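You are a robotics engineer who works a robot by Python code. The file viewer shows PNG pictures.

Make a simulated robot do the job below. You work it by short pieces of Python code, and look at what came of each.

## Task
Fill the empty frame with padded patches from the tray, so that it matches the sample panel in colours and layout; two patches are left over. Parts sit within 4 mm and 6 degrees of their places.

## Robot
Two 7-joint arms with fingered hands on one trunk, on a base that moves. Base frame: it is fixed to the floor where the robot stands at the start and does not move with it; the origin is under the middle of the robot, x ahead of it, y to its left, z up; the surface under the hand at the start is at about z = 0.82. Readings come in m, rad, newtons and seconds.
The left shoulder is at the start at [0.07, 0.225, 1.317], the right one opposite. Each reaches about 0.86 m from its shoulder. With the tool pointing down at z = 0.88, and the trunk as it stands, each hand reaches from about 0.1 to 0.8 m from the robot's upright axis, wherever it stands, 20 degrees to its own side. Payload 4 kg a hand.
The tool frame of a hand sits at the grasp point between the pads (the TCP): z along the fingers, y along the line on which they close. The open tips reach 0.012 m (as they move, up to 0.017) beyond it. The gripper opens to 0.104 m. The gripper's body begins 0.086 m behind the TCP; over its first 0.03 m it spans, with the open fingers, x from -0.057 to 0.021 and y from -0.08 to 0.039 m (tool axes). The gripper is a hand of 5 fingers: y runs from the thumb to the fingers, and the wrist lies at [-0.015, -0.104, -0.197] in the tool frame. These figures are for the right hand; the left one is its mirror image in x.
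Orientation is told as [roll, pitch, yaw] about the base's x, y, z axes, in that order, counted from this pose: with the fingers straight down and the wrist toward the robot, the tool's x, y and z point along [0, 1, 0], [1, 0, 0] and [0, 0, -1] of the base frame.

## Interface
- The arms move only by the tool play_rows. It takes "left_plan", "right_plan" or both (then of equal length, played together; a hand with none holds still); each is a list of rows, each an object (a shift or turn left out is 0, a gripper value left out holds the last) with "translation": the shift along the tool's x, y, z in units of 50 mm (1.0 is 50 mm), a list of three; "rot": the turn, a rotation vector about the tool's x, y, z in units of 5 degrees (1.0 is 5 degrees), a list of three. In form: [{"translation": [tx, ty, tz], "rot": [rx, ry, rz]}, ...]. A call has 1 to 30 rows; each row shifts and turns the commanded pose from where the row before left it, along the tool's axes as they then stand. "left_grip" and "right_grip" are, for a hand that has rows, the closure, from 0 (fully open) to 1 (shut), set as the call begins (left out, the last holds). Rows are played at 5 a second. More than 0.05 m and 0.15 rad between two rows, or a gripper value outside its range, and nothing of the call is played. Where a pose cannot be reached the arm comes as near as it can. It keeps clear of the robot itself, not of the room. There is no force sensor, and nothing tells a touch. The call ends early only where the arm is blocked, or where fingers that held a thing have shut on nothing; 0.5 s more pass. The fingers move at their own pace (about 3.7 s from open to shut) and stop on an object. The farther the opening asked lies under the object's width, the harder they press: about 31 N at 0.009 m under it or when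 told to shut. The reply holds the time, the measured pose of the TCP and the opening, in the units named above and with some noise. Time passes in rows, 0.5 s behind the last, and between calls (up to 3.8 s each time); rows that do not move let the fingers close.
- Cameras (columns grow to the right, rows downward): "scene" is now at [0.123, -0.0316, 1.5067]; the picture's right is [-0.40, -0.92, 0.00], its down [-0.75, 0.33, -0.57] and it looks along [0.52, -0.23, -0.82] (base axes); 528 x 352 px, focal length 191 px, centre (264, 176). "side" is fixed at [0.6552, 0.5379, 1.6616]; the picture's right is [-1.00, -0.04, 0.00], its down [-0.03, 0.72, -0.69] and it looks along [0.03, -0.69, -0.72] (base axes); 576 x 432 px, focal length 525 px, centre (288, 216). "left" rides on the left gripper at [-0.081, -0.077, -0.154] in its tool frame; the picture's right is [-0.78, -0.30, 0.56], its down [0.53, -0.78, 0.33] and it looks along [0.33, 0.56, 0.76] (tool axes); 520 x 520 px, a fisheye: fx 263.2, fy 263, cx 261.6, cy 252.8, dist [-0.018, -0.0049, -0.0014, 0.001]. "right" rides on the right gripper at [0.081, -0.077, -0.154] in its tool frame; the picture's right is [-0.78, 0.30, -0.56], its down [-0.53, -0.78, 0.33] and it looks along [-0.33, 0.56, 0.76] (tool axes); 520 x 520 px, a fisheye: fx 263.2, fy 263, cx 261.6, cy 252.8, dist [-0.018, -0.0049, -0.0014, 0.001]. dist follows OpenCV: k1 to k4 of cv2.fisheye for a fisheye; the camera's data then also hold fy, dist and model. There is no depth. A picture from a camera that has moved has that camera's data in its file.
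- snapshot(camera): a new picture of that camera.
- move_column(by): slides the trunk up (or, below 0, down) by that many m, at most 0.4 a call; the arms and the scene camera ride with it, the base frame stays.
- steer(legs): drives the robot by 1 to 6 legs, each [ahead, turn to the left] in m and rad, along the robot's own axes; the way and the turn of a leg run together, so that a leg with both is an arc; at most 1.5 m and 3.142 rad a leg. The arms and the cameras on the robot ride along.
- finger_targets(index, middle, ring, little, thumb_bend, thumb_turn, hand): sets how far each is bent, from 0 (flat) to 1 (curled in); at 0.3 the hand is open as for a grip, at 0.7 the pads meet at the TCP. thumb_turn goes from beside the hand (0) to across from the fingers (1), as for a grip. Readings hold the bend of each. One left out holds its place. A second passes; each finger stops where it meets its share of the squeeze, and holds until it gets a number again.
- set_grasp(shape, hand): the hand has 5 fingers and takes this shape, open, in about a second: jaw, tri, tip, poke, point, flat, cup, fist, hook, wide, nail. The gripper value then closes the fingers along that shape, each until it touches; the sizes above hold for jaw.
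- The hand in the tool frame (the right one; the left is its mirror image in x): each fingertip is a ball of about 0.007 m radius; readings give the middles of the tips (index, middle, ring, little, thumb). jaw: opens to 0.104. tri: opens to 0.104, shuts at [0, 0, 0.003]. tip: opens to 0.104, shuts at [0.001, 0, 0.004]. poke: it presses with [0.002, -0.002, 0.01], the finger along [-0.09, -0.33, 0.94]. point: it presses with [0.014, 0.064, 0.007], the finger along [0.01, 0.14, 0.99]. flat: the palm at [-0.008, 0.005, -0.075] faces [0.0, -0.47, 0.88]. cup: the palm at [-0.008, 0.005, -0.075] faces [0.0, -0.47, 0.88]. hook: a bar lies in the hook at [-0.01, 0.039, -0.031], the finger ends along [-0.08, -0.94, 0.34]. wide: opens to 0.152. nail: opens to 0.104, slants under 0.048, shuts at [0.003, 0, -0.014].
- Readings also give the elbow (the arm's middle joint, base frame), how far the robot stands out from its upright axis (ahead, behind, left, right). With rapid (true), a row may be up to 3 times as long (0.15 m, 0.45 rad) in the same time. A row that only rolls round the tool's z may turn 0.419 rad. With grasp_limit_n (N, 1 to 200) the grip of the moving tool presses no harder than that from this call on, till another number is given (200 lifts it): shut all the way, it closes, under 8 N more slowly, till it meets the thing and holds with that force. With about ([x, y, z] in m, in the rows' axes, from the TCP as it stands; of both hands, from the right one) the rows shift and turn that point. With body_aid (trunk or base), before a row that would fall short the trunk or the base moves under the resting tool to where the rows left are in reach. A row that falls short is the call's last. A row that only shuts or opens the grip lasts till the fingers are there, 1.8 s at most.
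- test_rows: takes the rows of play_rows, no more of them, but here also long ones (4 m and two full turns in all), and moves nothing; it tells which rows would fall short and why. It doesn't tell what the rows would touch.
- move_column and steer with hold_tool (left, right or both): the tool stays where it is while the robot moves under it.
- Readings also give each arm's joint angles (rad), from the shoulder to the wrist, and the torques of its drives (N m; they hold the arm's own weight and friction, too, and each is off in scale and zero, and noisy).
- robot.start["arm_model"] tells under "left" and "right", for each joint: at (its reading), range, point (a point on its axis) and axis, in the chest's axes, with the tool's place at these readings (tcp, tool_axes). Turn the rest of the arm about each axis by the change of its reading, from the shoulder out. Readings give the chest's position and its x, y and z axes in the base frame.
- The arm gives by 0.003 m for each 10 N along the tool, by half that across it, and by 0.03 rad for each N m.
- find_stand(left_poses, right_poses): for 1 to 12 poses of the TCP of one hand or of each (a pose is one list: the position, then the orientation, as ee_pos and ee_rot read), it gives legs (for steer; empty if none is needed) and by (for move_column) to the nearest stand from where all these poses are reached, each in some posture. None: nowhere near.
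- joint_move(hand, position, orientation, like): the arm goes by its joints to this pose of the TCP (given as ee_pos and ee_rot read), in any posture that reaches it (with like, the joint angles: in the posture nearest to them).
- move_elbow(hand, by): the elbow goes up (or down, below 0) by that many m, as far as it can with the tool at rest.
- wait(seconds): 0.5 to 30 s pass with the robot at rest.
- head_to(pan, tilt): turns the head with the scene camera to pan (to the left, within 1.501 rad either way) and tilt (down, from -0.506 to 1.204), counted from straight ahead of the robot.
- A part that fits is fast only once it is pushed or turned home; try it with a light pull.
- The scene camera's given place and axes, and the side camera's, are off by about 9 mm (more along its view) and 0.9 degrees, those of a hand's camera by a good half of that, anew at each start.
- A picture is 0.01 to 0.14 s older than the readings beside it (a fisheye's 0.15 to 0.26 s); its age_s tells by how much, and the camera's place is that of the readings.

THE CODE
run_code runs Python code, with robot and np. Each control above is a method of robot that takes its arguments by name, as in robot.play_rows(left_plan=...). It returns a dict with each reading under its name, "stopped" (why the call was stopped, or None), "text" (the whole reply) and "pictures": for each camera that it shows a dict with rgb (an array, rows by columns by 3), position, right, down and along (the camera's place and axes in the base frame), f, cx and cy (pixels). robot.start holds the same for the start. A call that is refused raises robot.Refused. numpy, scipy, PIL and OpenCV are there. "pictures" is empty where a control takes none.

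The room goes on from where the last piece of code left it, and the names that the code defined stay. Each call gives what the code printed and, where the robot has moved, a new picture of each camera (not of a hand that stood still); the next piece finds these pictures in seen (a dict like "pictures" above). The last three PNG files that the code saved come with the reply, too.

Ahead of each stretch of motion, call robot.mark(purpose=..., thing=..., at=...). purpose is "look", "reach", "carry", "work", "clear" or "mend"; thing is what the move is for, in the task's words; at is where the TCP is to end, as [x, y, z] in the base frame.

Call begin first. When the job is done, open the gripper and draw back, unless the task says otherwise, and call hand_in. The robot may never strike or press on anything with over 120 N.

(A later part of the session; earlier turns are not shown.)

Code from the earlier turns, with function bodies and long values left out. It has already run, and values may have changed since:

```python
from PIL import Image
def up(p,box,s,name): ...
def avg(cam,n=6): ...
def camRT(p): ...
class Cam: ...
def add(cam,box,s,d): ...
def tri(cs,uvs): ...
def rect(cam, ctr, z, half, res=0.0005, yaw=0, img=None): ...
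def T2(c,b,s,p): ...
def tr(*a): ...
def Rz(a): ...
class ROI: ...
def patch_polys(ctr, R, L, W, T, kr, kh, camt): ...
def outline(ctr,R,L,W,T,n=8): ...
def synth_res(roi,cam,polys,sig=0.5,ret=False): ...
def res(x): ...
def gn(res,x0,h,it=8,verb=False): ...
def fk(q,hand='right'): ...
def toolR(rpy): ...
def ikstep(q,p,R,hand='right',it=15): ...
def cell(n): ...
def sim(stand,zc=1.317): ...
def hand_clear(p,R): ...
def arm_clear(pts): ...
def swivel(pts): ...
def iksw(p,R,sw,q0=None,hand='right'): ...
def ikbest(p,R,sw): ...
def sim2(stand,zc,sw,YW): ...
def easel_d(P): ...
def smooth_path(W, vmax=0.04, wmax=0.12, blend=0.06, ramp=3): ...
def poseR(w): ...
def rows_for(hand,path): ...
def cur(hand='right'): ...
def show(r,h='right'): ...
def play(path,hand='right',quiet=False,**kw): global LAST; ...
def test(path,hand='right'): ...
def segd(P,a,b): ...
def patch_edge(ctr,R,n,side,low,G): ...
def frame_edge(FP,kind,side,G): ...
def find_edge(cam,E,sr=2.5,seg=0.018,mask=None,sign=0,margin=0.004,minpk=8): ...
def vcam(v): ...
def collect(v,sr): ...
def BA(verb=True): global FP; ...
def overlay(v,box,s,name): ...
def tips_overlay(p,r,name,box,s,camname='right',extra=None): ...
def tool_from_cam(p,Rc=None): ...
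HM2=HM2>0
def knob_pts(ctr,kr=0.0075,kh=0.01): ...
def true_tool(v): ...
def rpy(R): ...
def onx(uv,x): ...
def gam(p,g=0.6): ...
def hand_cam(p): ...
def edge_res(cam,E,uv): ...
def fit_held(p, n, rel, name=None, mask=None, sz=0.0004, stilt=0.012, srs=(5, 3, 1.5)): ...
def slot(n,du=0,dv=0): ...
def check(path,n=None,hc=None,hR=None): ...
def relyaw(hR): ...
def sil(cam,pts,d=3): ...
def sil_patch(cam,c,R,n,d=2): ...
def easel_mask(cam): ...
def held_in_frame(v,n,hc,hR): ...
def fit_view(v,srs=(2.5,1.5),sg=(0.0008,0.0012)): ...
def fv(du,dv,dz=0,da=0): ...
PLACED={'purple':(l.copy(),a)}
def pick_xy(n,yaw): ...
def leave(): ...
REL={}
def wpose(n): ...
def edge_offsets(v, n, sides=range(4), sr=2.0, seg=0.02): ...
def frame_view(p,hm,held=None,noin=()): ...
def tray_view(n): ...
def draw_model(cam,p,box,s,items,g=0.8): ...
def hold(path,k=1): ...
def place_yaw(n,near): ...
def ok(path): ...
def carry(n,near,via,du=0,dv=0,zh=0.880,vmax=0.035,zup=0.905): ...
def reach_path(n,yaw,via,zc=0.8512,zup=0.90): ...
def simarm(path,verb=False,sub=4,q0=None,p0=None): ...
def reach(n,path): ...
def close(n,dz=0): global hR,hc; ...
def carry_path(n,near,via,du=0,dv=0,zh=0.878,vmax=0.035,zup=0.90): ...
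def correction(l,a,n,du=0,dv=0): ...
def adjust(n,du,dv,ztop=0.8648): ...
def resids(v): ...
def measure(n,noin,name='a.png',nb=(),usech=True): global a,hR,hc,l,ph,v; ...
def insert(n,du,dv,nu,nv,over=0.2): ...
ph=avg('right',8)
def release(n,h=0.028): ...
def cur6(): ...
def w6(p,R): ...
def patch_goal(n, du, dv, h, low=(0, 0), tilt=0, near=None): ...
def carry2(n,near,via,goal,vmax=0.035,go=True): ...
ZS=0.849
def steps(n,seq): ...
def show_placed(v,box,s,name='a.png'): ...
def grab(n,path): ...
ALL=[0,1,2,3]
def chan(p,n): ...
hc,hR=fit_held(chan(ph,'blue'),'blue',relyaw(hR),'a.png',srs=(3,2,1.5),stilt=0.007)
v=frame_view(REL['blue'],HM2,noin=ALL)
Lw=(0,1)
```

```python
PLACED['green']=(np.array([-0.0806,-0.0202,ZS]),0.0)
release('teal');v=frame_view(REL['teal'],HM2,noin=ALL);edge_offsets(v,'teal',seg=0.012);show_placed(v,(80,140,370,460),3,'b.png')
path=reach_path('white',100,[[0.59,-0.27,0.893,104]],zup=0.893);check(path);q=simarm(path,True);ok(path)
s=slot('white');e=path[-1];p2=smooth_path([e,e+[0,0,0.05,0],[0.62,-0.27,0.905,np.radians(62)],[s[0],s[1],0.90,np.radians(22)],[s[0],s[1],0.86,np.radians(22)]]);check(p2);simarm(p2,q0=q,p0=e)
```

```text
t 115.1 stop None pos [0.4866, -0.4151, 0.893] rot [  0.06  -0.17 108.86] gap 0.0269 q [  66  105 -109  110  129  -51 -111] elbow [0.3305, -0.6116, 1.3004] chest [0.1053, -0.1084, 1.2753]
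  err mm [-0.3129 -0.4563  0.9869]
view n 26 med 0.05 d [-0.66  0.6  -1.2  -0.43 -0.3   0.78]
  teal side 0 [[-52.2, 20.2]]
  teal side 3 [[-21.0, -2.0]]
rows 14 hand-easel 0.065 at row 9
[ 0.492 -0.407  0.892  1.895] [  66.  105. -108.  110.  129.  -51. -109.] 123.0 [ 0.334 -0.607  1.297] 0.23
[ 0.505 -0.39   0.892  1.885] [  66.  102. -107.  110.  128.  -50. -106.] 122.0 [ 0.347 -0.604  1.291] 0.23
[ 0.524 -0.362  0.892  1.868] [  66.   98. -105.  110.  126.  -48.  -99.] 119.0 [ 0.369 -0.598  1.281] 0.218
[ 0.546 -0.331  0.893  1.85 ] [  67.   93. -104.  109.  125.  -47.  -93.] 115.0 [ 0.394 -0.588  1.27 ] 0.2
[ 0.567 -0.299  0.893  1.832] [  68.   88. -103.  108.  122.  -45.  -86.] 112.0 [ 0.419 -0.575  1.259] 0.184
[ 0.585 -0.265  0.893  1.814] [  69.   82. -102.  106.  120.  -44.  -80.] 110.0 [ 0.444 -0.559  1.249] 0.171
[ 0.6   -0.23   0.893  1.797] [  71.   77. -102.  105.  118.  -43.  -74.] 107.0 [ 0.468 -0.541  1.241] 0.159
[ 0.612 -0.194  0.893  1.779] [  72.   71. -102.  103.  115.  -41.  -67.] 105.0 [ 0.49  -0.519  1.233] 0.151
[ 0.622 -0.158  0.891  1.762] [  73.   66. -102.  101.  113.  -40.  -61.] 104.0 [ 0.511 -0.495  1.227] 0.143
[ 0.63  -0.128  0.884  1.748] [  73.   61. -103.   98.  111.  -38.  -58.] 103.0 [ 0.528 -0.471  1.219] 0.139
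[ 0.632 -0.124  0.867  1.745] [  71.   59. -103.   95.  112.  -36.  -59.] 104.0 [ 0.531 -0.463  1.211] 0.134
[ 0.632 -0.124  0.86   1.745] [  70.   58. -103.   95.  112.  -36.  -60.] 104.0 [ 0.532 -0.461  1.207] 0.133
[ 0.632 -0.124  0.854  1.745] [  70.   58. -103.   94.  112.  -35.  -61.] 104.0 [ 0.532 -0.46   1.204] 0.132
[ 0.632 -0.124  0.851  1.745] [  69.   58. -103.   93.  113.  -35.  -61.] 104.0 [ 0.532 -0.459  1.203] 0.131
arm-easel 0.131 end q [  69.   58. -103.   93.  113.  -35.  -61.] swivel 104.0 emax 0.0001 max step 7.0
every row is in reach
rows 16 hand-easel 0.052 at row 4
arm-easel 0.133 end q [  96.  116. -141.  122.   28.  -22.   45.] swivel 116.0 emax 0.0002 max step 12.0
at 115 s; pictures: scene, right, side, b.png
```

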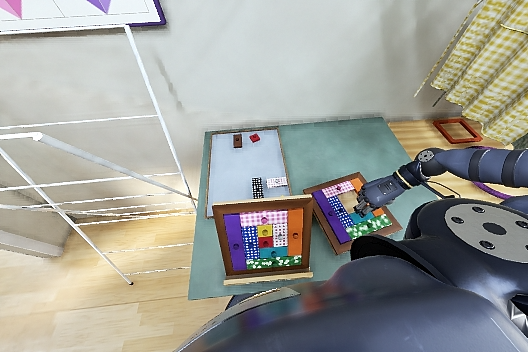

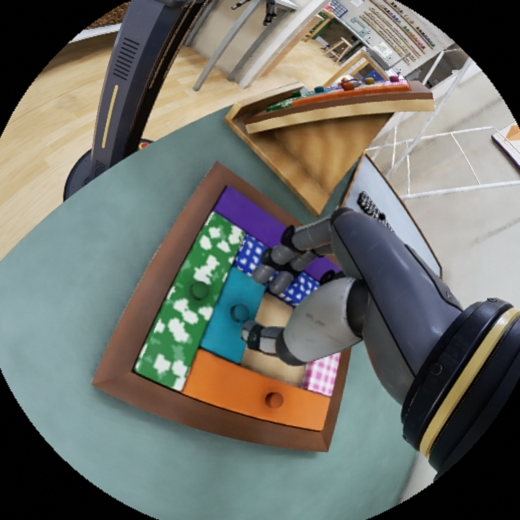

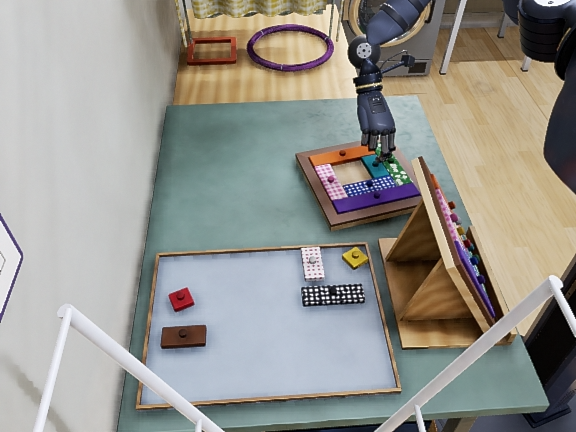

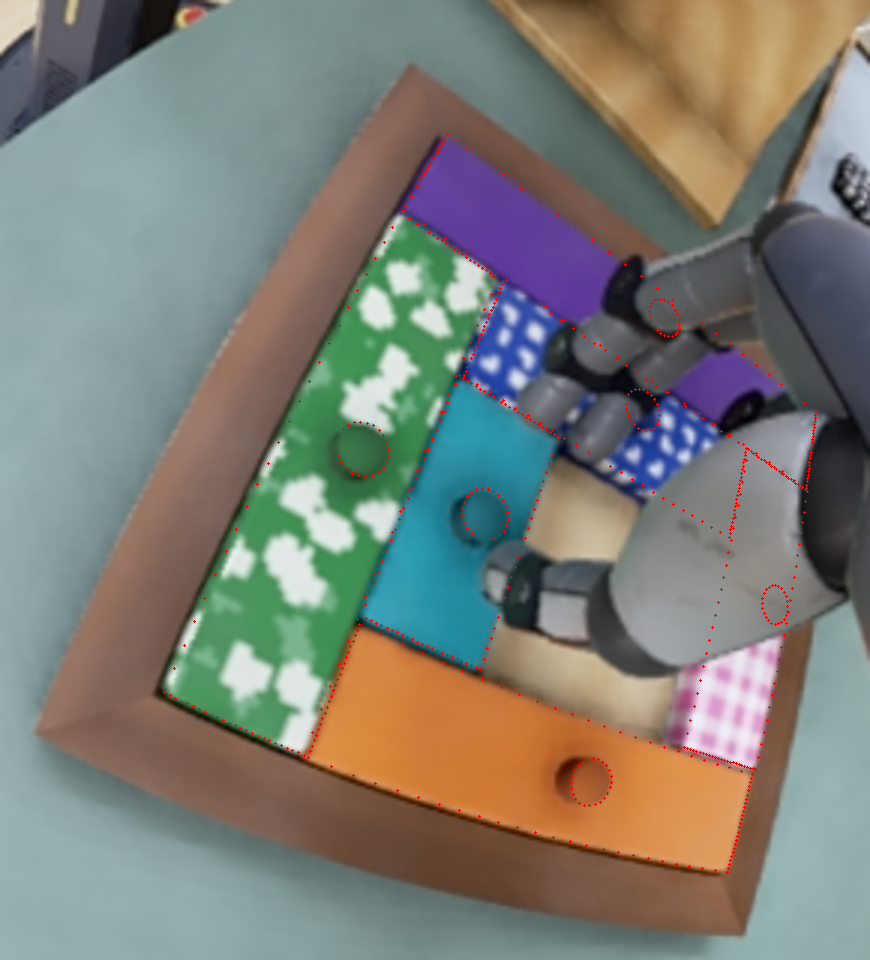

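```python
def grab(n,path):
    r=reach(n,path);e=np.array(r['right_ee_pos'])-path[-1][:3];up(gam(avg('right',3),0.75),(140,215,330,405),4,'c.png')
    assert np.hypot(e[0],e[1])<0.0025 and r['right_ee_pos'][2]<0.8538 and not r['stopped']
    dz=max(-0.0005,min(0,0.8524-r['right_ee_pos'][2]))
    r=close(n,dz);up(gam(avg('right',3),0.7),(225,245,325,365),6,'b.png');return r
r=grab('white',path)
carry2('white',22,[[0.62,-0.27,0.905,62]],(-2.3,2.3,19.5,(1,0),4.5),go=False)
```

```text
every row is in reach
t 118.2 stop None pos [0.6315, -0.123, 0.8533] rot [ 0.   -0.11 99.92] gap 0.0272 q [  71   57 -105   93  114  -34  -62] elbow [0.5316, -0.454, 1.2081] chest [0.1043, -0.1085, 1.2775]
  err mm [-0.2833  0.6755  2.1   ]
[11.7, 1.69, 6.18, 1.25, 0.32, 0.5, -0.01]
t 120.5 stop None pos [0.6321, -0.1243, 0.8522] rot [ 0.    0.   99.92] gap 0.0065 q [  71   57 -105   93  114  -34  -62] elbow [0.5316, -0.454, 1.2081] chest [0.1043, -0.1086, 1.2775]
  err mm [ 0.3167 -0.6245  1.5   ]
[[0.0093, 0.0092, 0.0036], [-0.0087, 0.0098, 0.0045], [-0.0248, -0.0059, -0.065], [-0.0371, -0.0059, -0.0698], [0.0003, -0.0107, 0.003]] [11.71, 1.87, 6.63, 1.42, 0.4, 0.34, -0.02]
held white at mm [-2.5229 -0.109  12.6642] tilt,yaw deg [-0.1312 -0.0753 -0.1509] pts [(1, 9), (2, 4)] med 0.15 max 0.98
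rows 21 hand-easel 0.053 at row 6 patch-easel 0.115
arm-easel 0.132 end q [  86.  113. -130.  124.   39.  -26.   41.] swivel 117.0 emax 0.0002 max step 11.0
every row is in reach
at 121 s; pictures: scene, right, side, c.png, a.png, b.png
```

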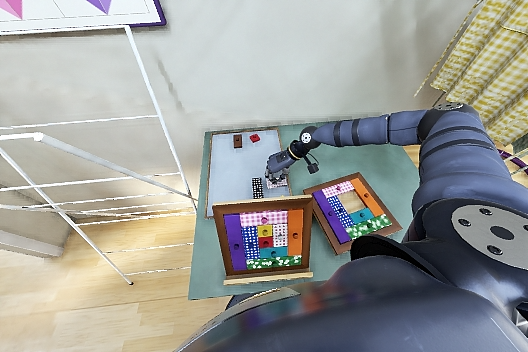

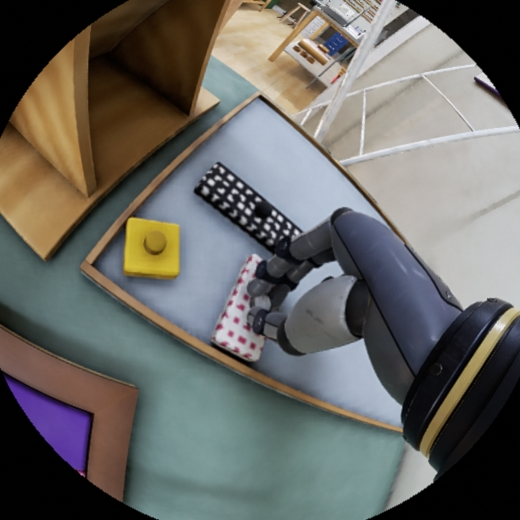

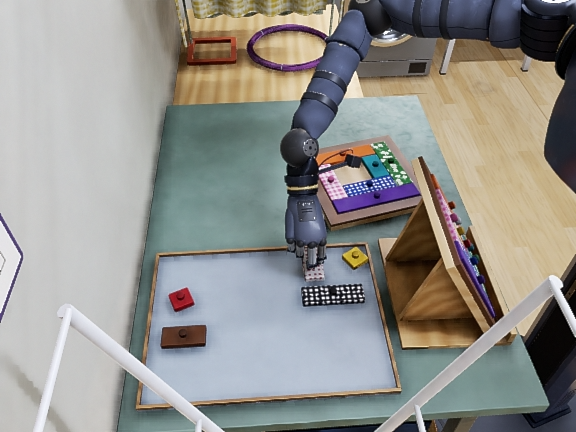

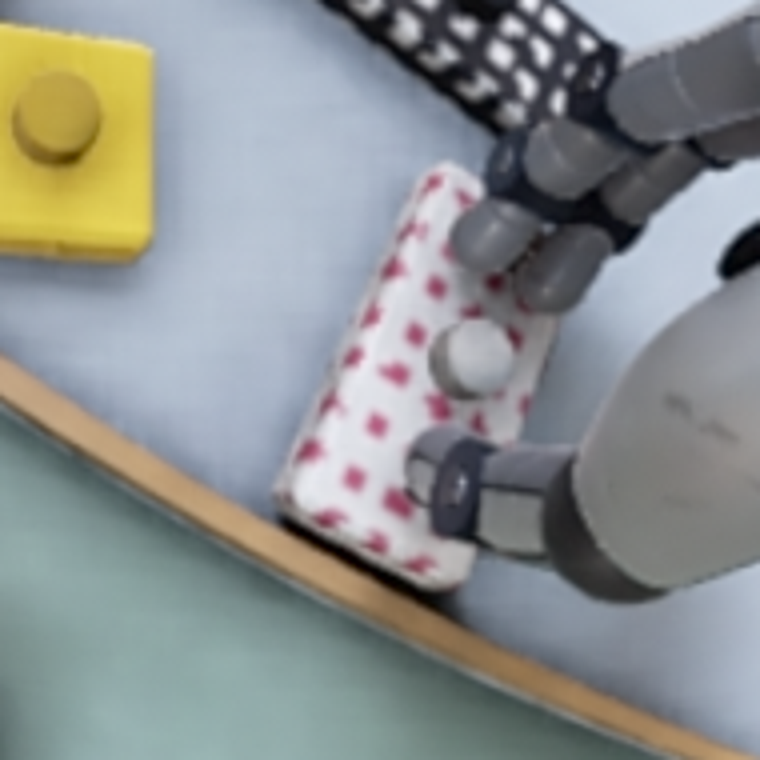

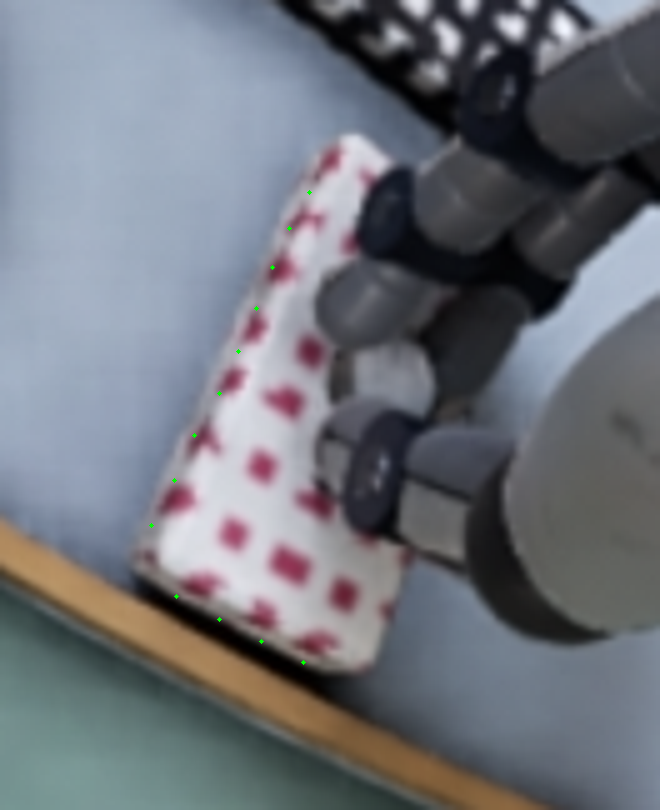

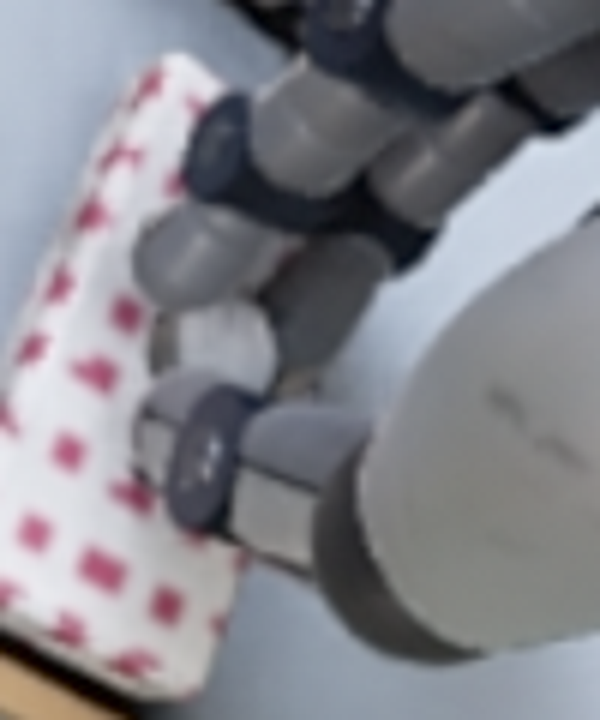

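```python
hc=np.array([-0.0004,-0.0003,0.0127])
r=carry2('white',22,[[0.62,-0.27,0.905,62]],(-1.5,2.3,19.5,(1,0),4.5))
KN=np.array([-0.0004,-0.0005,0.0128]);measure('white',ALL,nb=['teal','blue']);show_placed(v,(60,160,370,480),3,'b.png')
Image.fromarray(draw_model(hand_cam(ph),ph,(190,235,300,385),7,[('white',hc,hR)])).save('c.png')
```

```text
rows 21 hand-easel 0.053 at row 6 patch-easel 0.113
arm-easel 0.132 end q [  86.  113. -129.  124.   39.  -26.   40.] swivel 117.0 emax 0.0002 max step 11.0
every row is in reach
t 124.8 stop None pos [0.551, -0.4109, 0.8824] rot [ 0.4   4.3  22.17] gap 0.0063 q [  85  112 -129  124   38  -26   42] elbow [0.2809, -0.6134, 1.2744] chest [0.1046, -0.1086, 1.2771]
  err mm [0.3682 1.1201 1.3041]
[0.27, 0.85, 6.25, 2.36, -0.04, 0.6, -0.05] [[0.0093, 0.0092, 0.0036], [-0.0087, 0.0098, 0.0045], [-0.0249, -0.0043, -0.0656], [-0.0365, -0.0042, -0.0698], [0.0003, -0.0107, 0.003]]
held white at mm [-0.5202  0.0512 12.7822] tilt,yaw deg [0.0222 0.0553 1.4761] pts [(1, 9), (2, 4), (3, 1)] med 0.05 max 0.25
view n 41 med 0.03 d [ 0.26  0.53  0.15  0.1   0.02 -0.2 ]
  teal side 1 [[-61.9, 8.0], [-60.2, -9.6], [-61.7, -27.2], [-60.3, -44.7]]
  teal side 2 [[-49.0, -58.9], [-33.5, -58.9]]
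  teal side 3 [[-21.7, -44.9], [-22.0, -27.2], [-20.7, -9.7], [-21.8, 8.0]]
  blue side 0 [[59.5, 32.7], [60.0, 48.2]]
  blue side 1 [[45.4, 60.2], [27.1, 60.1], [8.8, 60.4], [-9.5, 60.1], [-27.8, 60.5], [-46.1, 60.3]]
  blue side 2 [[-59.6, 48.2], [-59.8, 32.7]]
  blue side 3 [[-46.1, 21.0], [-27.8, 21.1], [-9.5, 20.9], [8.8, 20.9], [27.1, 21.0], [45.5, 20.9]]
white in frame u,v mm [ 19.32 -37.02] off slot [-0.64  2.9 ] top z 0.8691 yaw 1.37 up [ 4.36 -0.19]
at 125 s; pictures: scene, right, side, a.png, b.png, c.png
```

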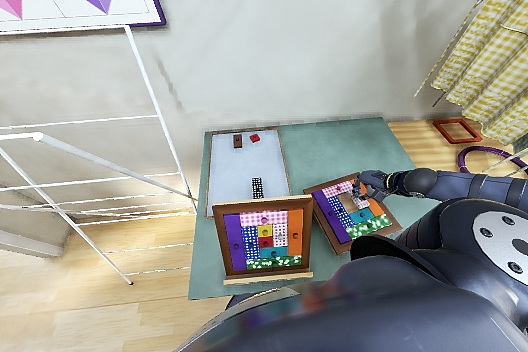

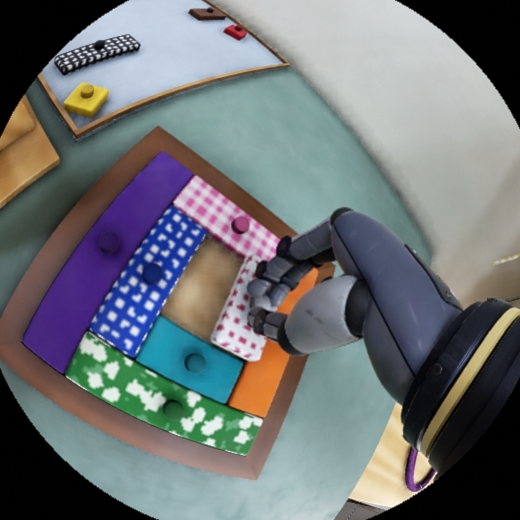

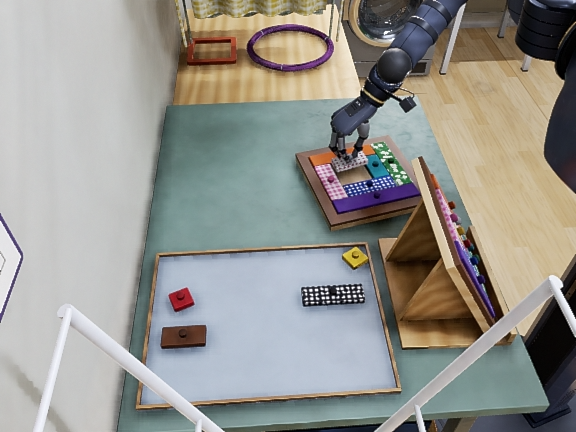

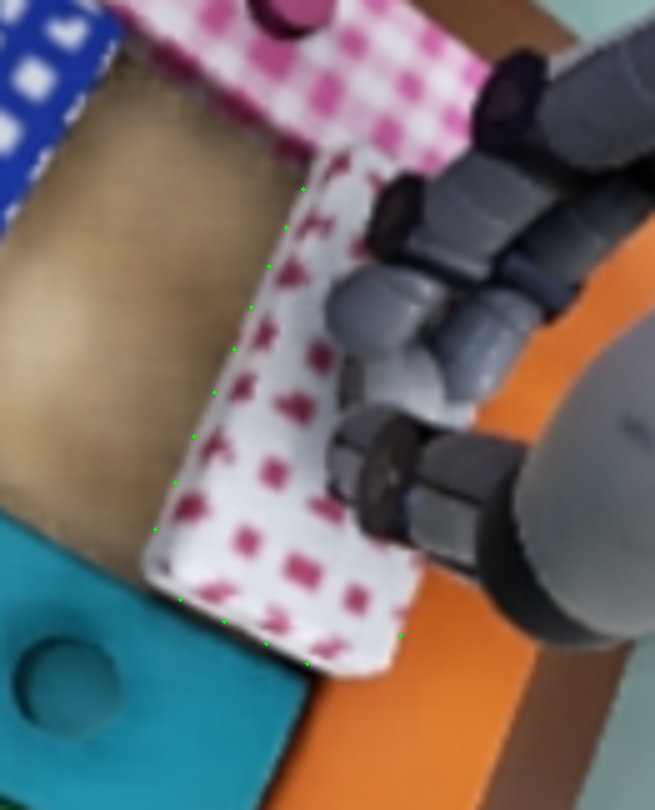

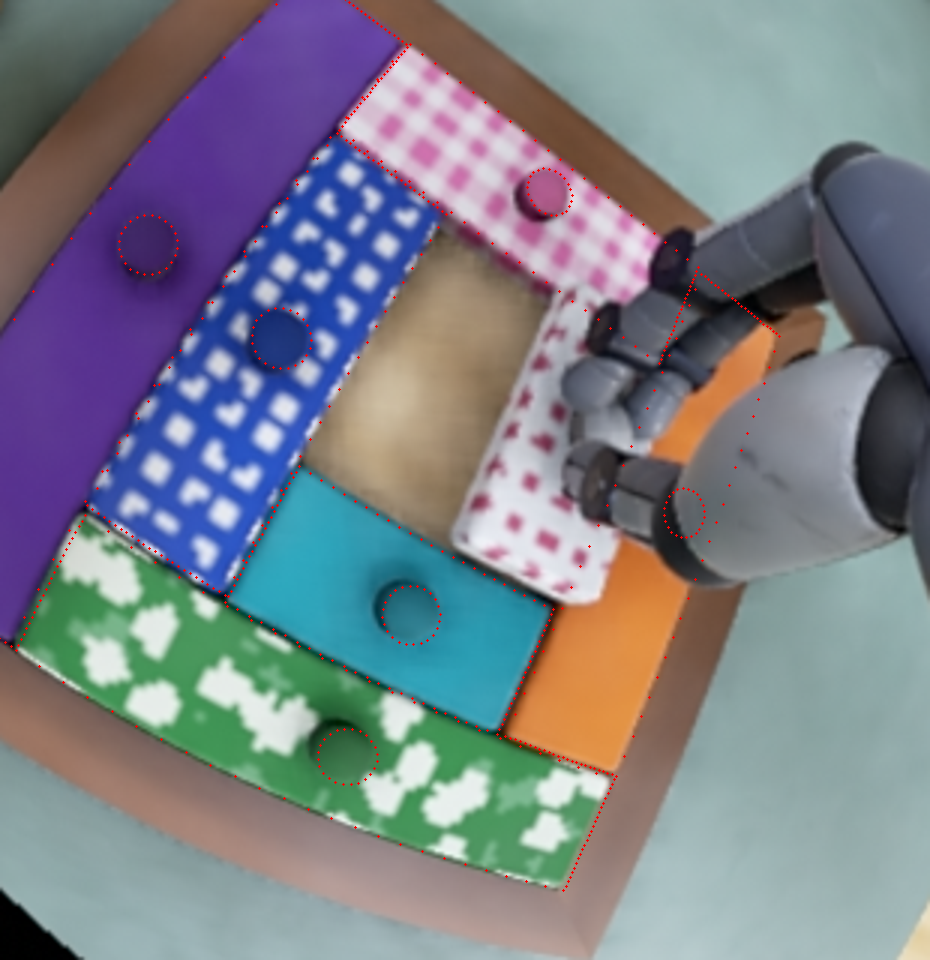

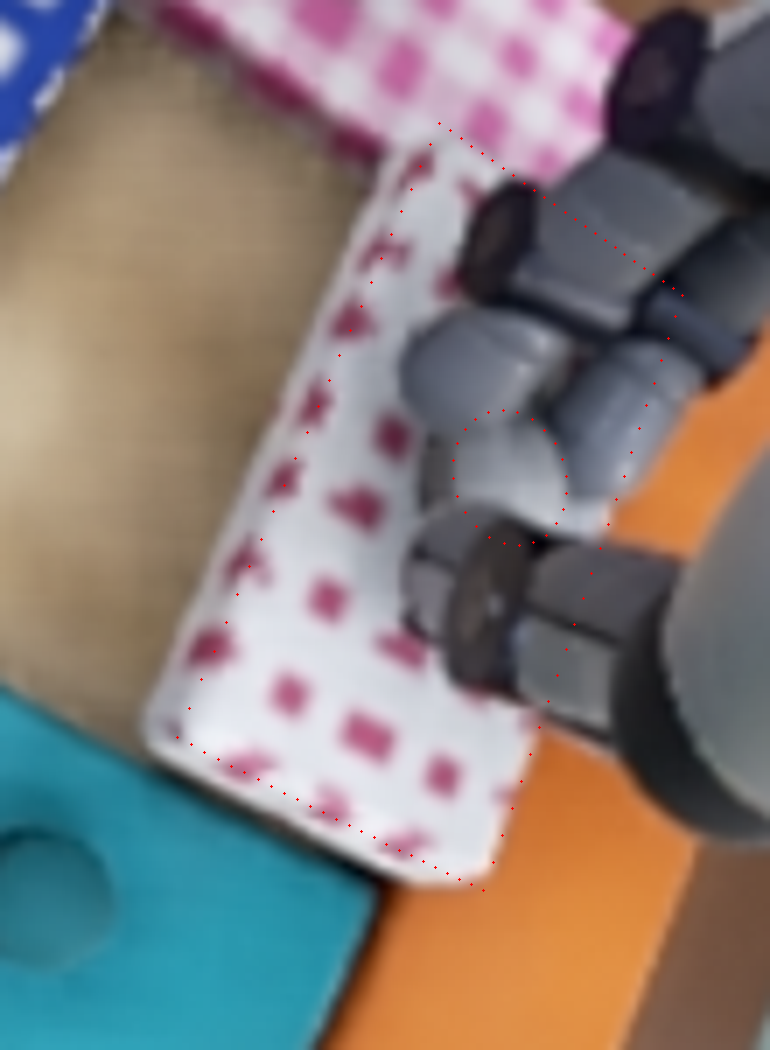

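```python
Lw=(1,0)
r=steps('white',[(-2.0,2,17,Lw,4.5),(-2.0,2,12,Lw,4.5),(0.2,2,11.5,Lw,4.5),(0.2,2,8.5,Lw,3.8),(0,2,4.5,Lw,1.3),(-0.4,-1.3,2.8,Lw,0),(-0.4,-1.8,1.4,Lw,0),(-0.4,-1.6,0,Lw,0),(-0.4,-1.6,0,Lw,0),(-0.4,-1.6,0,Lw,0)])
measure('white',ALL,usech=False);PLACED['white']=(np.array([0.0196,-0.0407,ZS]),0.0);show_placed(v,(120,190,340,430),5,'b.png')
```

```text
t 126.9 stop None pos [0.5508, -0.4146, 0.8641] rot [-0.17  0.46 20.97] gap 0.0062 q [  92  114 -138  122   24  -22   52] elbow [0.2703, -0.6163, 1.2569] chest [0.1034, -0.1083, 1.276]
  err mm [-0.6735  1.8565  3.0759]
[-0.54, -0.67, 5.84, 0.94, -0.16, 0.01, -0.13] [[0.0093, 0.0092, 0.0036], [-0.0087, 0.0098, 0.0045], [-0.0249, -0.0043, -0.0656], [-0.0365, -0.0042, -0.0698], [0.0003, -0.0107, 0.003]]
held white at mm [-0.3821 -0.0762 12.779 ] tilt,yaw deg [ 0.0143  0.0807 -0.141 ] pts [(1, 9), (2, 4), (3, 1)] med 0.08 max 0.32
view n 37 med 0.04 d [ 0.17  0.6   1.9  -0.64  0.46 -0.7 ]
white in frame u,v mm [ 19.29 -40.32] off slot [-0.67 -0.39] top z 0.85 yaw -0.04 up [0.36 0.05]
at 127 s; pictures: scene, right, side, a.png, b.png
```

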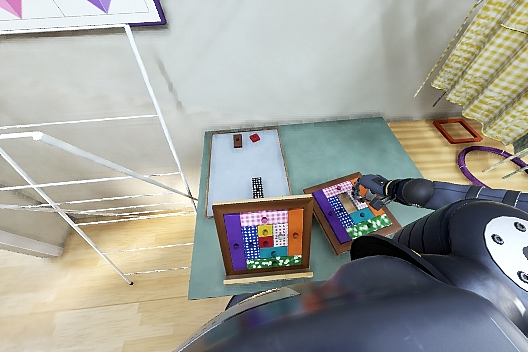

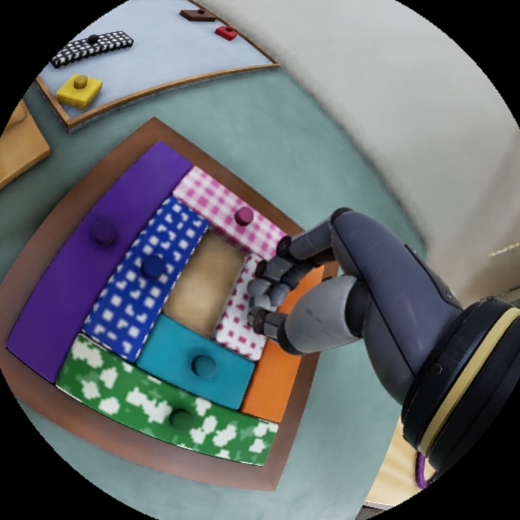

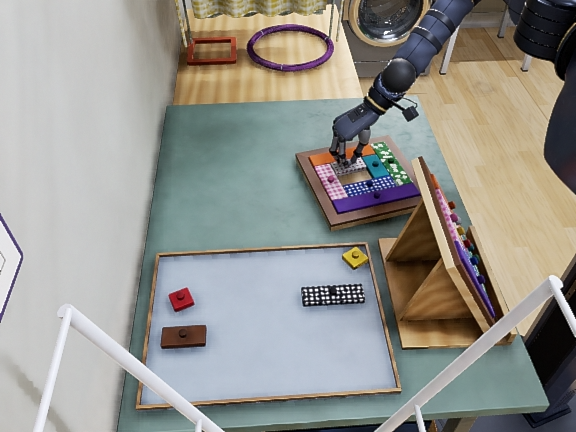

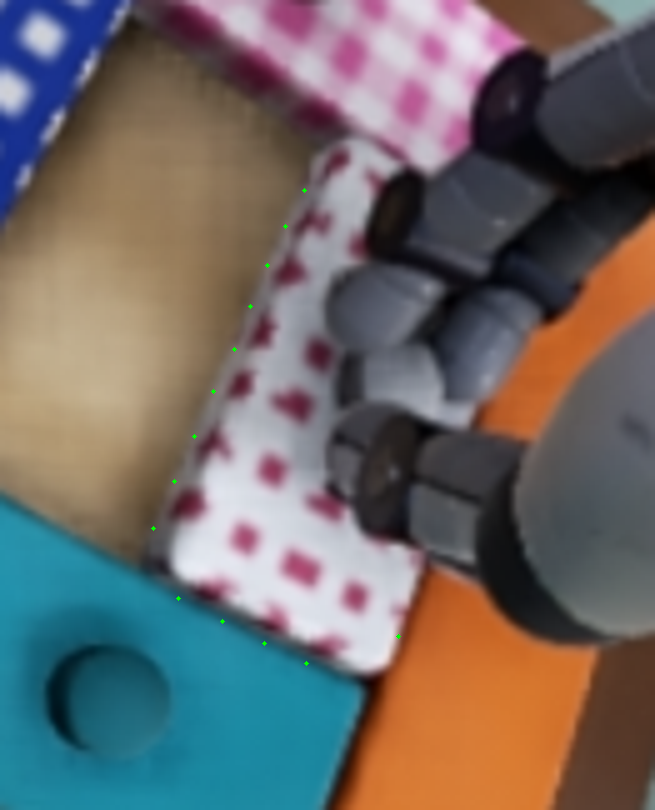

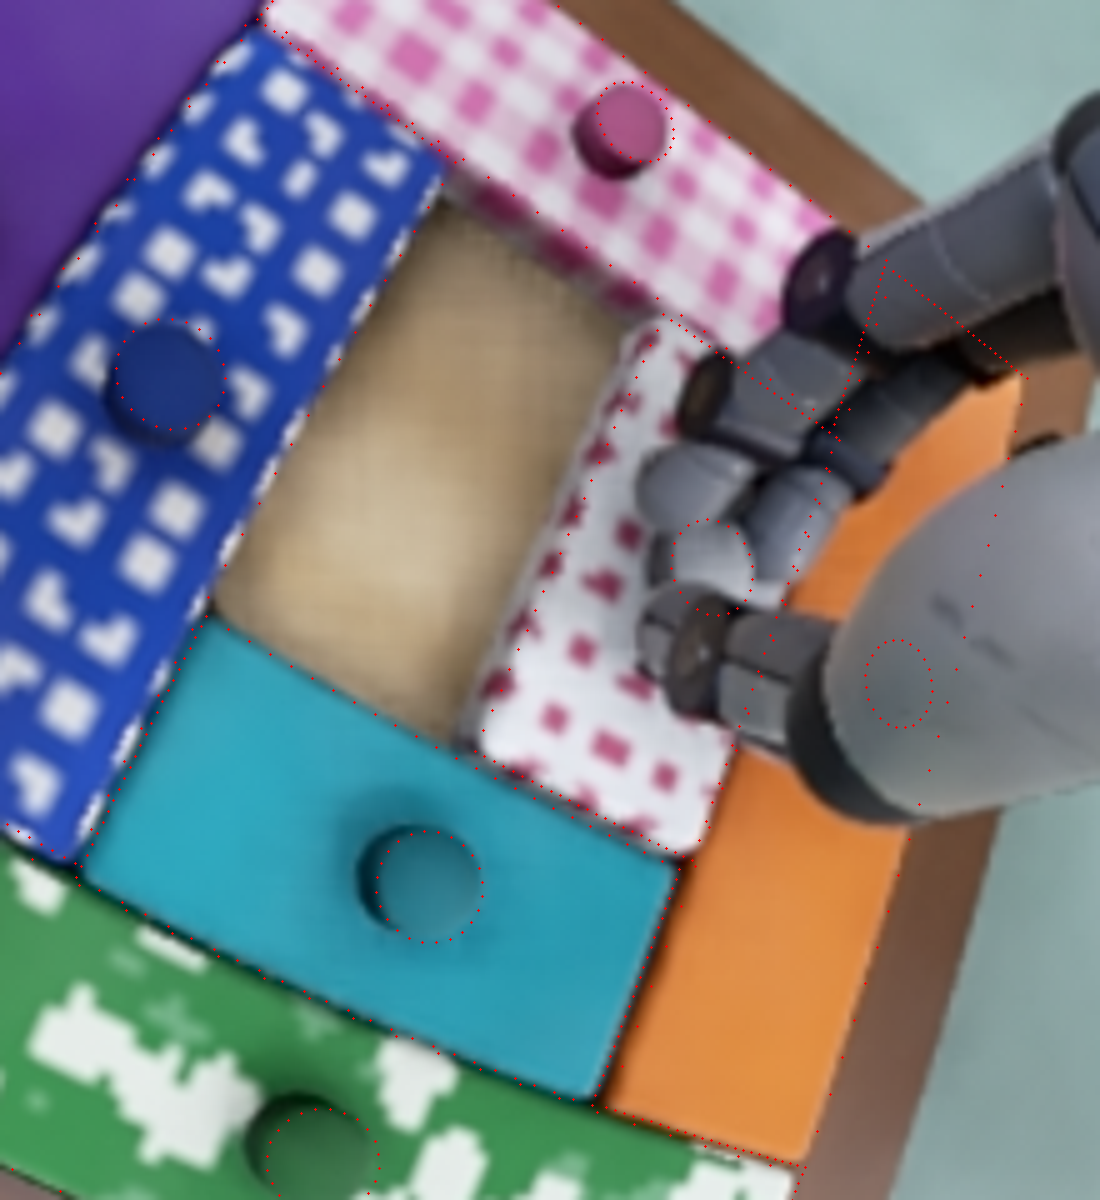

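```python
release('white');v=frame_view(REL['white'],HM2,noin=ALL);edge_offsets(v,'white',seg=0.012);show_placed(v,(100,180,320,430),4,'b.png')
path=reach_path('red',29.6,[],zup=0.893);check(path);q=simarm(path,True);ok(path)
s=slot('red');e=path[-1];p2=smooth_path([e,e+[0,0,0.05,0],[0.66,-0.29,0.905,np.radians(25)],[s[0],s[1],0.90,np.radians(20)],[s[0],s[1],0.86,np.radians(20)]]);check(p2);simarm(p2,q0=q,p0=e)
```

```text
t 128.7 stop None pos [0.5509, -0.4172, 0.8922] rot [-0.34 -0.11 20.97] gap 0.0288 q [  84  116 -128  126   30  -23   48] elbow [0.2621, -0.6168, 1.277] chest [0.1047, -0.1083, 1.2753]
  err mm [-0.5735 -0.7435  0.1759]
view n 37 med 0.03 d [ 1.47  0.61  0.23 -0.15  1.03  0.45]
  white side 0 [[59.2, -29.8]]
  white side 3 [[36.6, -59.7]]
rows 19 hand-easel 0.059 at row 4
[ 0.557 -0.41   0.892  0.369] [  85.  115. -128.  126.   30.  -23.   49.] 117.0 [ 0.27  -0.616  1.275] 0.198
[ 0.571 -0.393  0.892  0.375] [  87.  111. -129.  125.   29.  -26.   51.] 115.0 [ 0.289 -0.615  1.267] 0.184
[ 0.593 -0.368  0.892  0.385] [  91.  105. -132.  125.   28.  -30.   56.] 113.0 [ 0.324 -0.61   1.26 ] 0.164
[ 0.617 -0.339  0.892  0.396] [  94.   98. -134.  123.   27.  -32.   62.] 113.0 [ 0.366 -0.598  1.259] 0.144
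[ 0.641 -0.31   0.892  0.407] [  96.   90. -134.  120.   27.  -34.   68.] 113.0 [ 0.409 -0.58   1.263] 0.128
[ 0.665 -0.281  0.892  0.418] [  96.   82. -134.  117.   28.  -34.   72.] 115.0 [ 0.447 -0.558  1.268] 0.12
[ 0.689 -0.253  0.892  0.429] [  95.   75. -132.  113.   30.  -34.   75.] 116.0 [ 0.48  -0.532  1.271] 0.119
[ 0.713 -0.224  0.893  0.44 ] [  95.   68. -131.  108.   33.  -34.   76.] 117.0 [ 0.508 -0.504  1.273] 0.126
[ 0.737 -0.195  0.893  0.451] [  94.   61. -131.  102.   37.  -33.   76.] 118.0 [ 0.531 -0.474  1.275] 0.139
[ 0.762 -0.167  0.893  0.462] [  94.   55. -130.   96.   42.  -31.   74.] 119.0 [ 0.551 -0.442  1.277] 0.154
[ 0.786 -0.138  0.893  0.473] [  94.   48. -131.   89.   48.  -29.   72.] 121.0 [ 0.567 -0.407  1.278] 0.168
[ 0.81  -0.109  0.893  0.484] [  93.   41. -132.   81.   56.  -26.   67.] 124.0 [ 0.579 -0.371  1.278] 0.18
[ 0.834 -0.08   0.892  0.495] [  93.   35. -133.   71.   67.  -23.   59.] 127.0 [ 0.587 -0.333  1.275] 0.175
[ 0.858 -0.052  0.89   0.506] [  90.   28. -131.   60.   82.  -22.   46.] 127.0 [ 0.589 -0.296  1.26 ] 0.16
[ 0.878 -0.029  0.883  0.515] [  84.   23. -126.   48.   92.  -24.   31.] 124.0 [ 0.587 -0.267  1.233] 0.139
[ 0.881 -0.025  0.866  0.517] [  81.   21. -124.   43.   95.  -24.   26.] 123.0 [ 0.583 -0.256  1.215] 0.125
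[ 0.881 -0.025  0.86   0.517] [  80.   21. -123.   41.   96.  -24.   25.] 122.0 [ 0.582 -0.253  1.21 ] 0.12
[ 0.881 -0.025  0.854  0.517] [  79.   20. -123.   40.   96.  -23.   24.] 122.0 [ 0.58  -0.251  1.204] 0.116
[ 0.881 -0.025  0.851  0.517] [  78.   20. -122.   39.   96.  -23.   23.] 122.0 [ 0.579 -0.249  1.201] 0.114
arm-easel 0.114 end q [  78.   20. -122.   39.   96.  -23.   23.] swivel 122.0 emax 0.0002 max step 15.0
every row is in reach
rows 18 hand-easel 0.049 at row 12
arm-easel 0.120 end q [ 100.  119. -147.  129.   15.  -29.   55.] swivel 113.0 emax 0.0064 max step 14.0
at 129 s; pictures: scene, right, side, b.png
```

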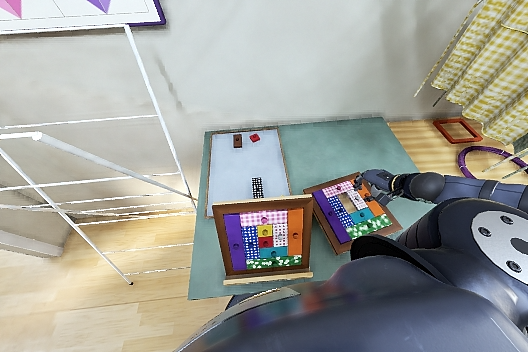

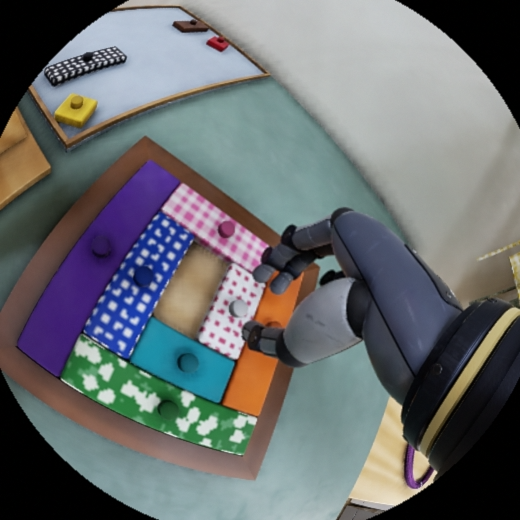

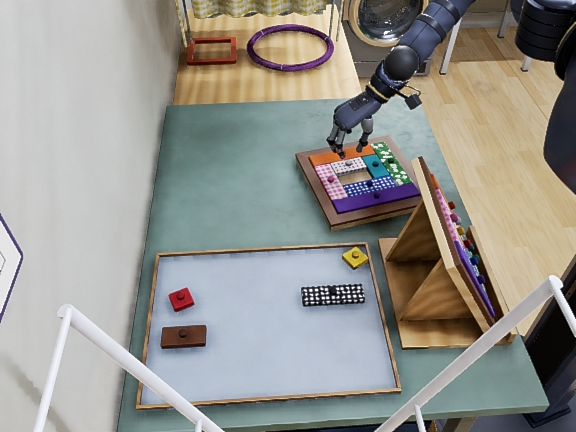

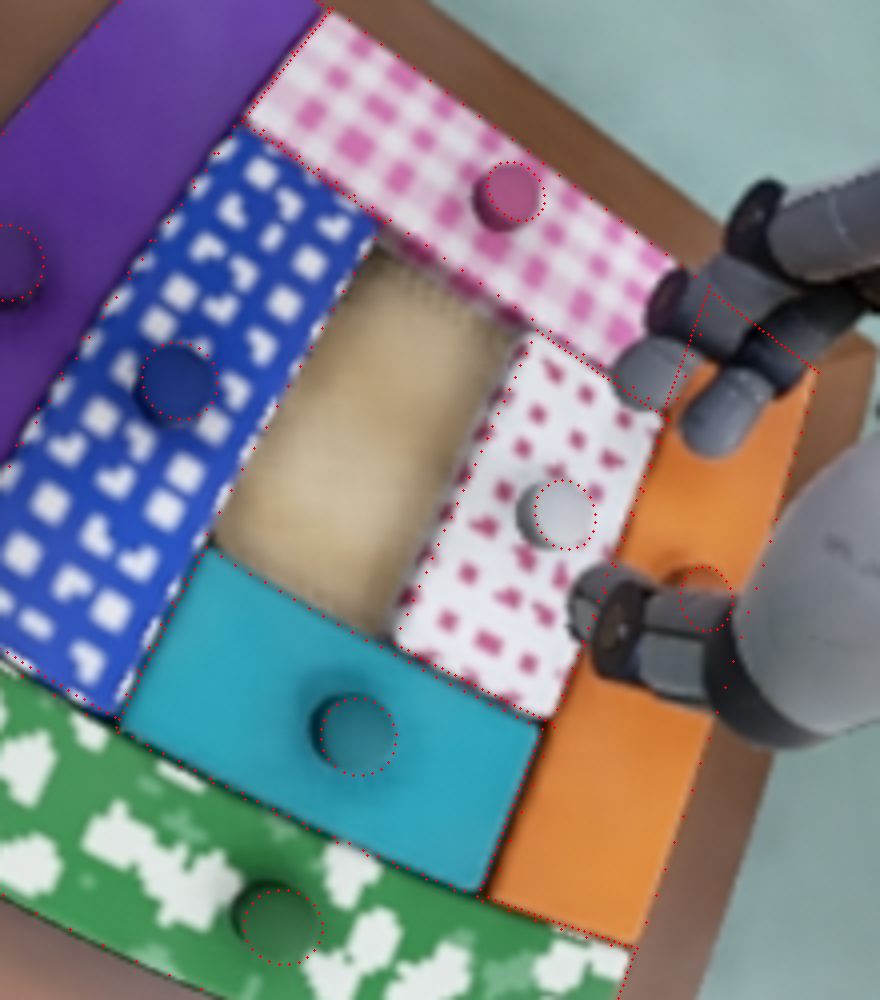

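```python
PLACED['white']=(np.array([0.0196,-0.0402,ZS]),0.0)
r=grab('red',path)
carry2('red',20,[[0.66,-0.29,0.905,25]],(2,1.5,19.5,(0,-1),7),go=False)
carry2('red',110,[[0.68,-0.25,0.905,72]],(2,1.5,19.5,(0,-1),7),go=False)
```

```text
every row is in reach
t 133.0 stop None pos [0.8806, -0.0249, 0.8538] rot [ 0.06  0.   29.51] gap 0.0288 q [  75   21 -111   39   87  -27   24] elbow [0.5769, -0.2554, 1.1892] chest [0.1049, -0.1085, 1.2775]
  err mm [-0.1929 -0.1348  2.6   ]
[19.48, 0.62, 4.56, -1.37, -0.09, 0.87, 0.03]
Traceback (most recent call last):
  File "code75", line 3, in <module>
    r=grab('red',path)
  File "code71", line 4, in grab
    assert np.hypot(e[0],e[1])<0.0025 and r['right_ee_pos'][2]<0.8538 and not r['stopped']
           ^^^^^^^^^^^^^^^^^^^^^^^^^^^^^^^^^^^^^^^^^^^^^^^^^^^^^^^^^^^^^^^^^^^^^^^^^^^^^^^
AssertionError
at 133 s; pictures: scene, right, side, c.png
```

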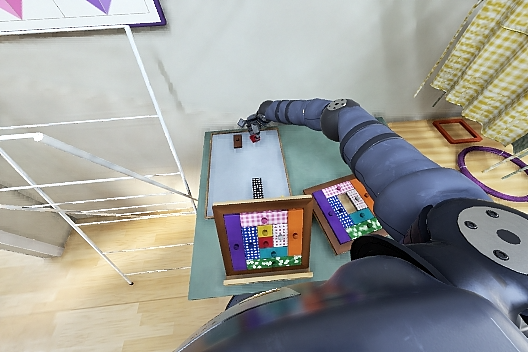

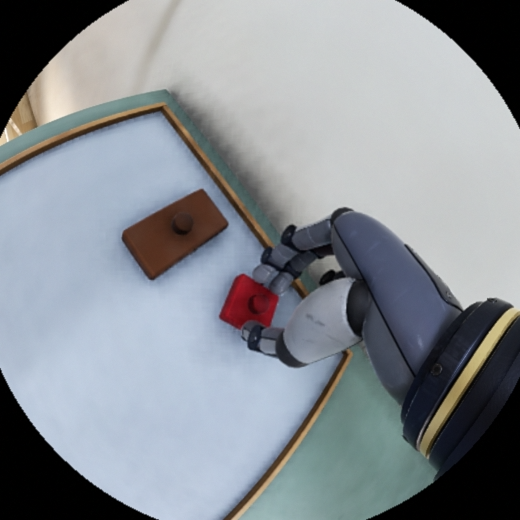

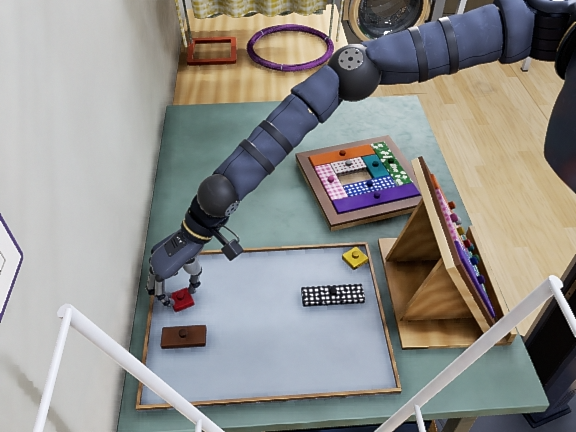

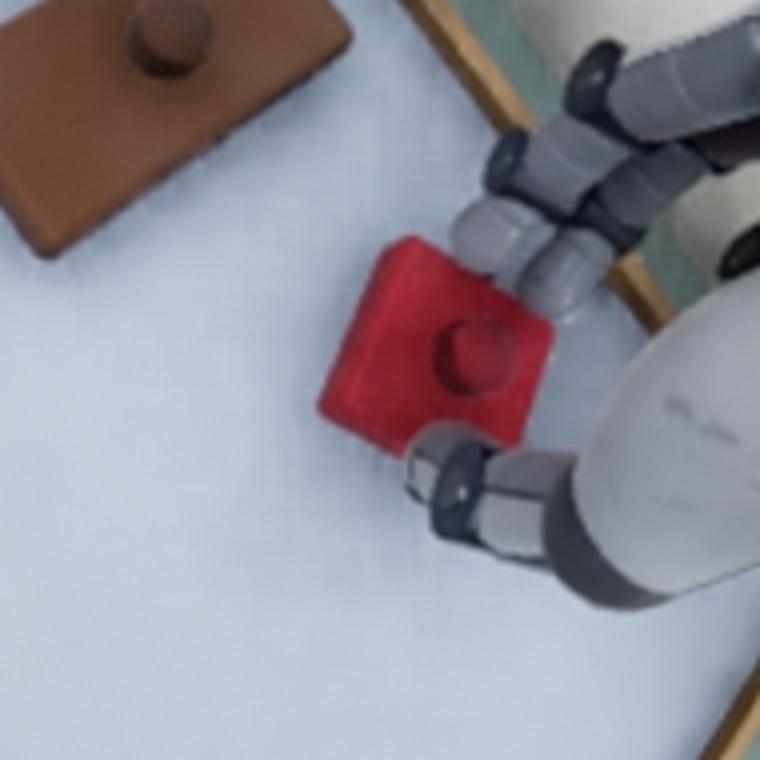

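```python
r=robot.wait(seconds=0.5);LAST=r;show(r);v=tray_view('red');tp,tR=true_tool(v);print(tp,tool_from_cam(v['p'])[0])
zest=np.mean([tp[2],r['right_ee_pos'][2],tool_from_cam(v['p'])[0][2]]);dz=float(np.clip(0.8524-zest,-0.0013,0));print(dz)
Image.open('a.png').save('c.png')
r=close('red',dz);up(gam(avg('right',3),0.7),(205,245,305,365),7,'b.png')
carry2('red',20,[[0.66,-0.29,0.905,25]],(2,1.5,19.5,(0,-1),7),go=False)
carry2('red',110,[[0.68,-0.25,0.905,72]],(2,1.5,19.5,(0,-1),7),go=False)
```

```text
t 133.5 stop None pos [0.8807, -0.0251, 0.854] rot [ 0.06  0.   29.51] gap 0.0288 q [  75   21 -111   39   87  -27   24] elbow [0.5753, -0.2592, 1.1921] chest [0.1049, -0.1084, 1.2775]
view n 15 med 0.11 d [ 1.04  0.81  0.51 -0.22  0.51 -0.47]
knob in tool [ 0.3989  0.4038 13.3579] tool yaw [ 0.0547 -0.0375 29.4793]
[ 0.8806 -0.0253  0.852 ] [ 0.8799 -0.024   0.852 ]
-0.00027106549756195086
t 135.8 stop None pos [0.8809, -0.0249, 0.8543] rot [ 0.06  0.   29.51] gap 0.0039 q [  75   21 -111   39   87  -27   23] elbow [0.5776, -0.2562, 1.1881] chest [0.1046, -0.1085, 1.2775]
  err mm [ 0.1071 -0.1348  3.3711]
[[0.0091, 0.0095, 0.0047], [-0.0077, 0.0076, 0.0039], [-0.0251, -0.006, -0.0643], [-0.0367, -0.006, -0.0686], [-0.0002, -0.0131, 0.0031]] [18.53, 0.37, 4.48, -1.7, 0.01, 0.67, -0.04]
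held red at mm [ 0.9852 -1.2535 12.8965] tilt,yaw deg [0.0554 0.0157 0.1677] pts [(1, 4), (2, 3)] med 0.04 max 0.09
rows 24 hand-easel 0.057 at row 14 patch-easel 0.143
arm-easel 0.110 end q [  85.  116. -134.  128.   22.  -19.   60.] swivel 122.0 emax 0.0002 max step 12.0
every row is in reach
rows 24 hand-easel 0.099 at row 17 patch-easel 0.130
arm-easel 0.110 end q [  73.   97. -116.  101.  140.  -54. -117.] swivel 123.0 emax 0.0002 max step 14.0
every row is in reach
at 136 s; pictures: scene, right, side, c.png, a.png, b.png
```

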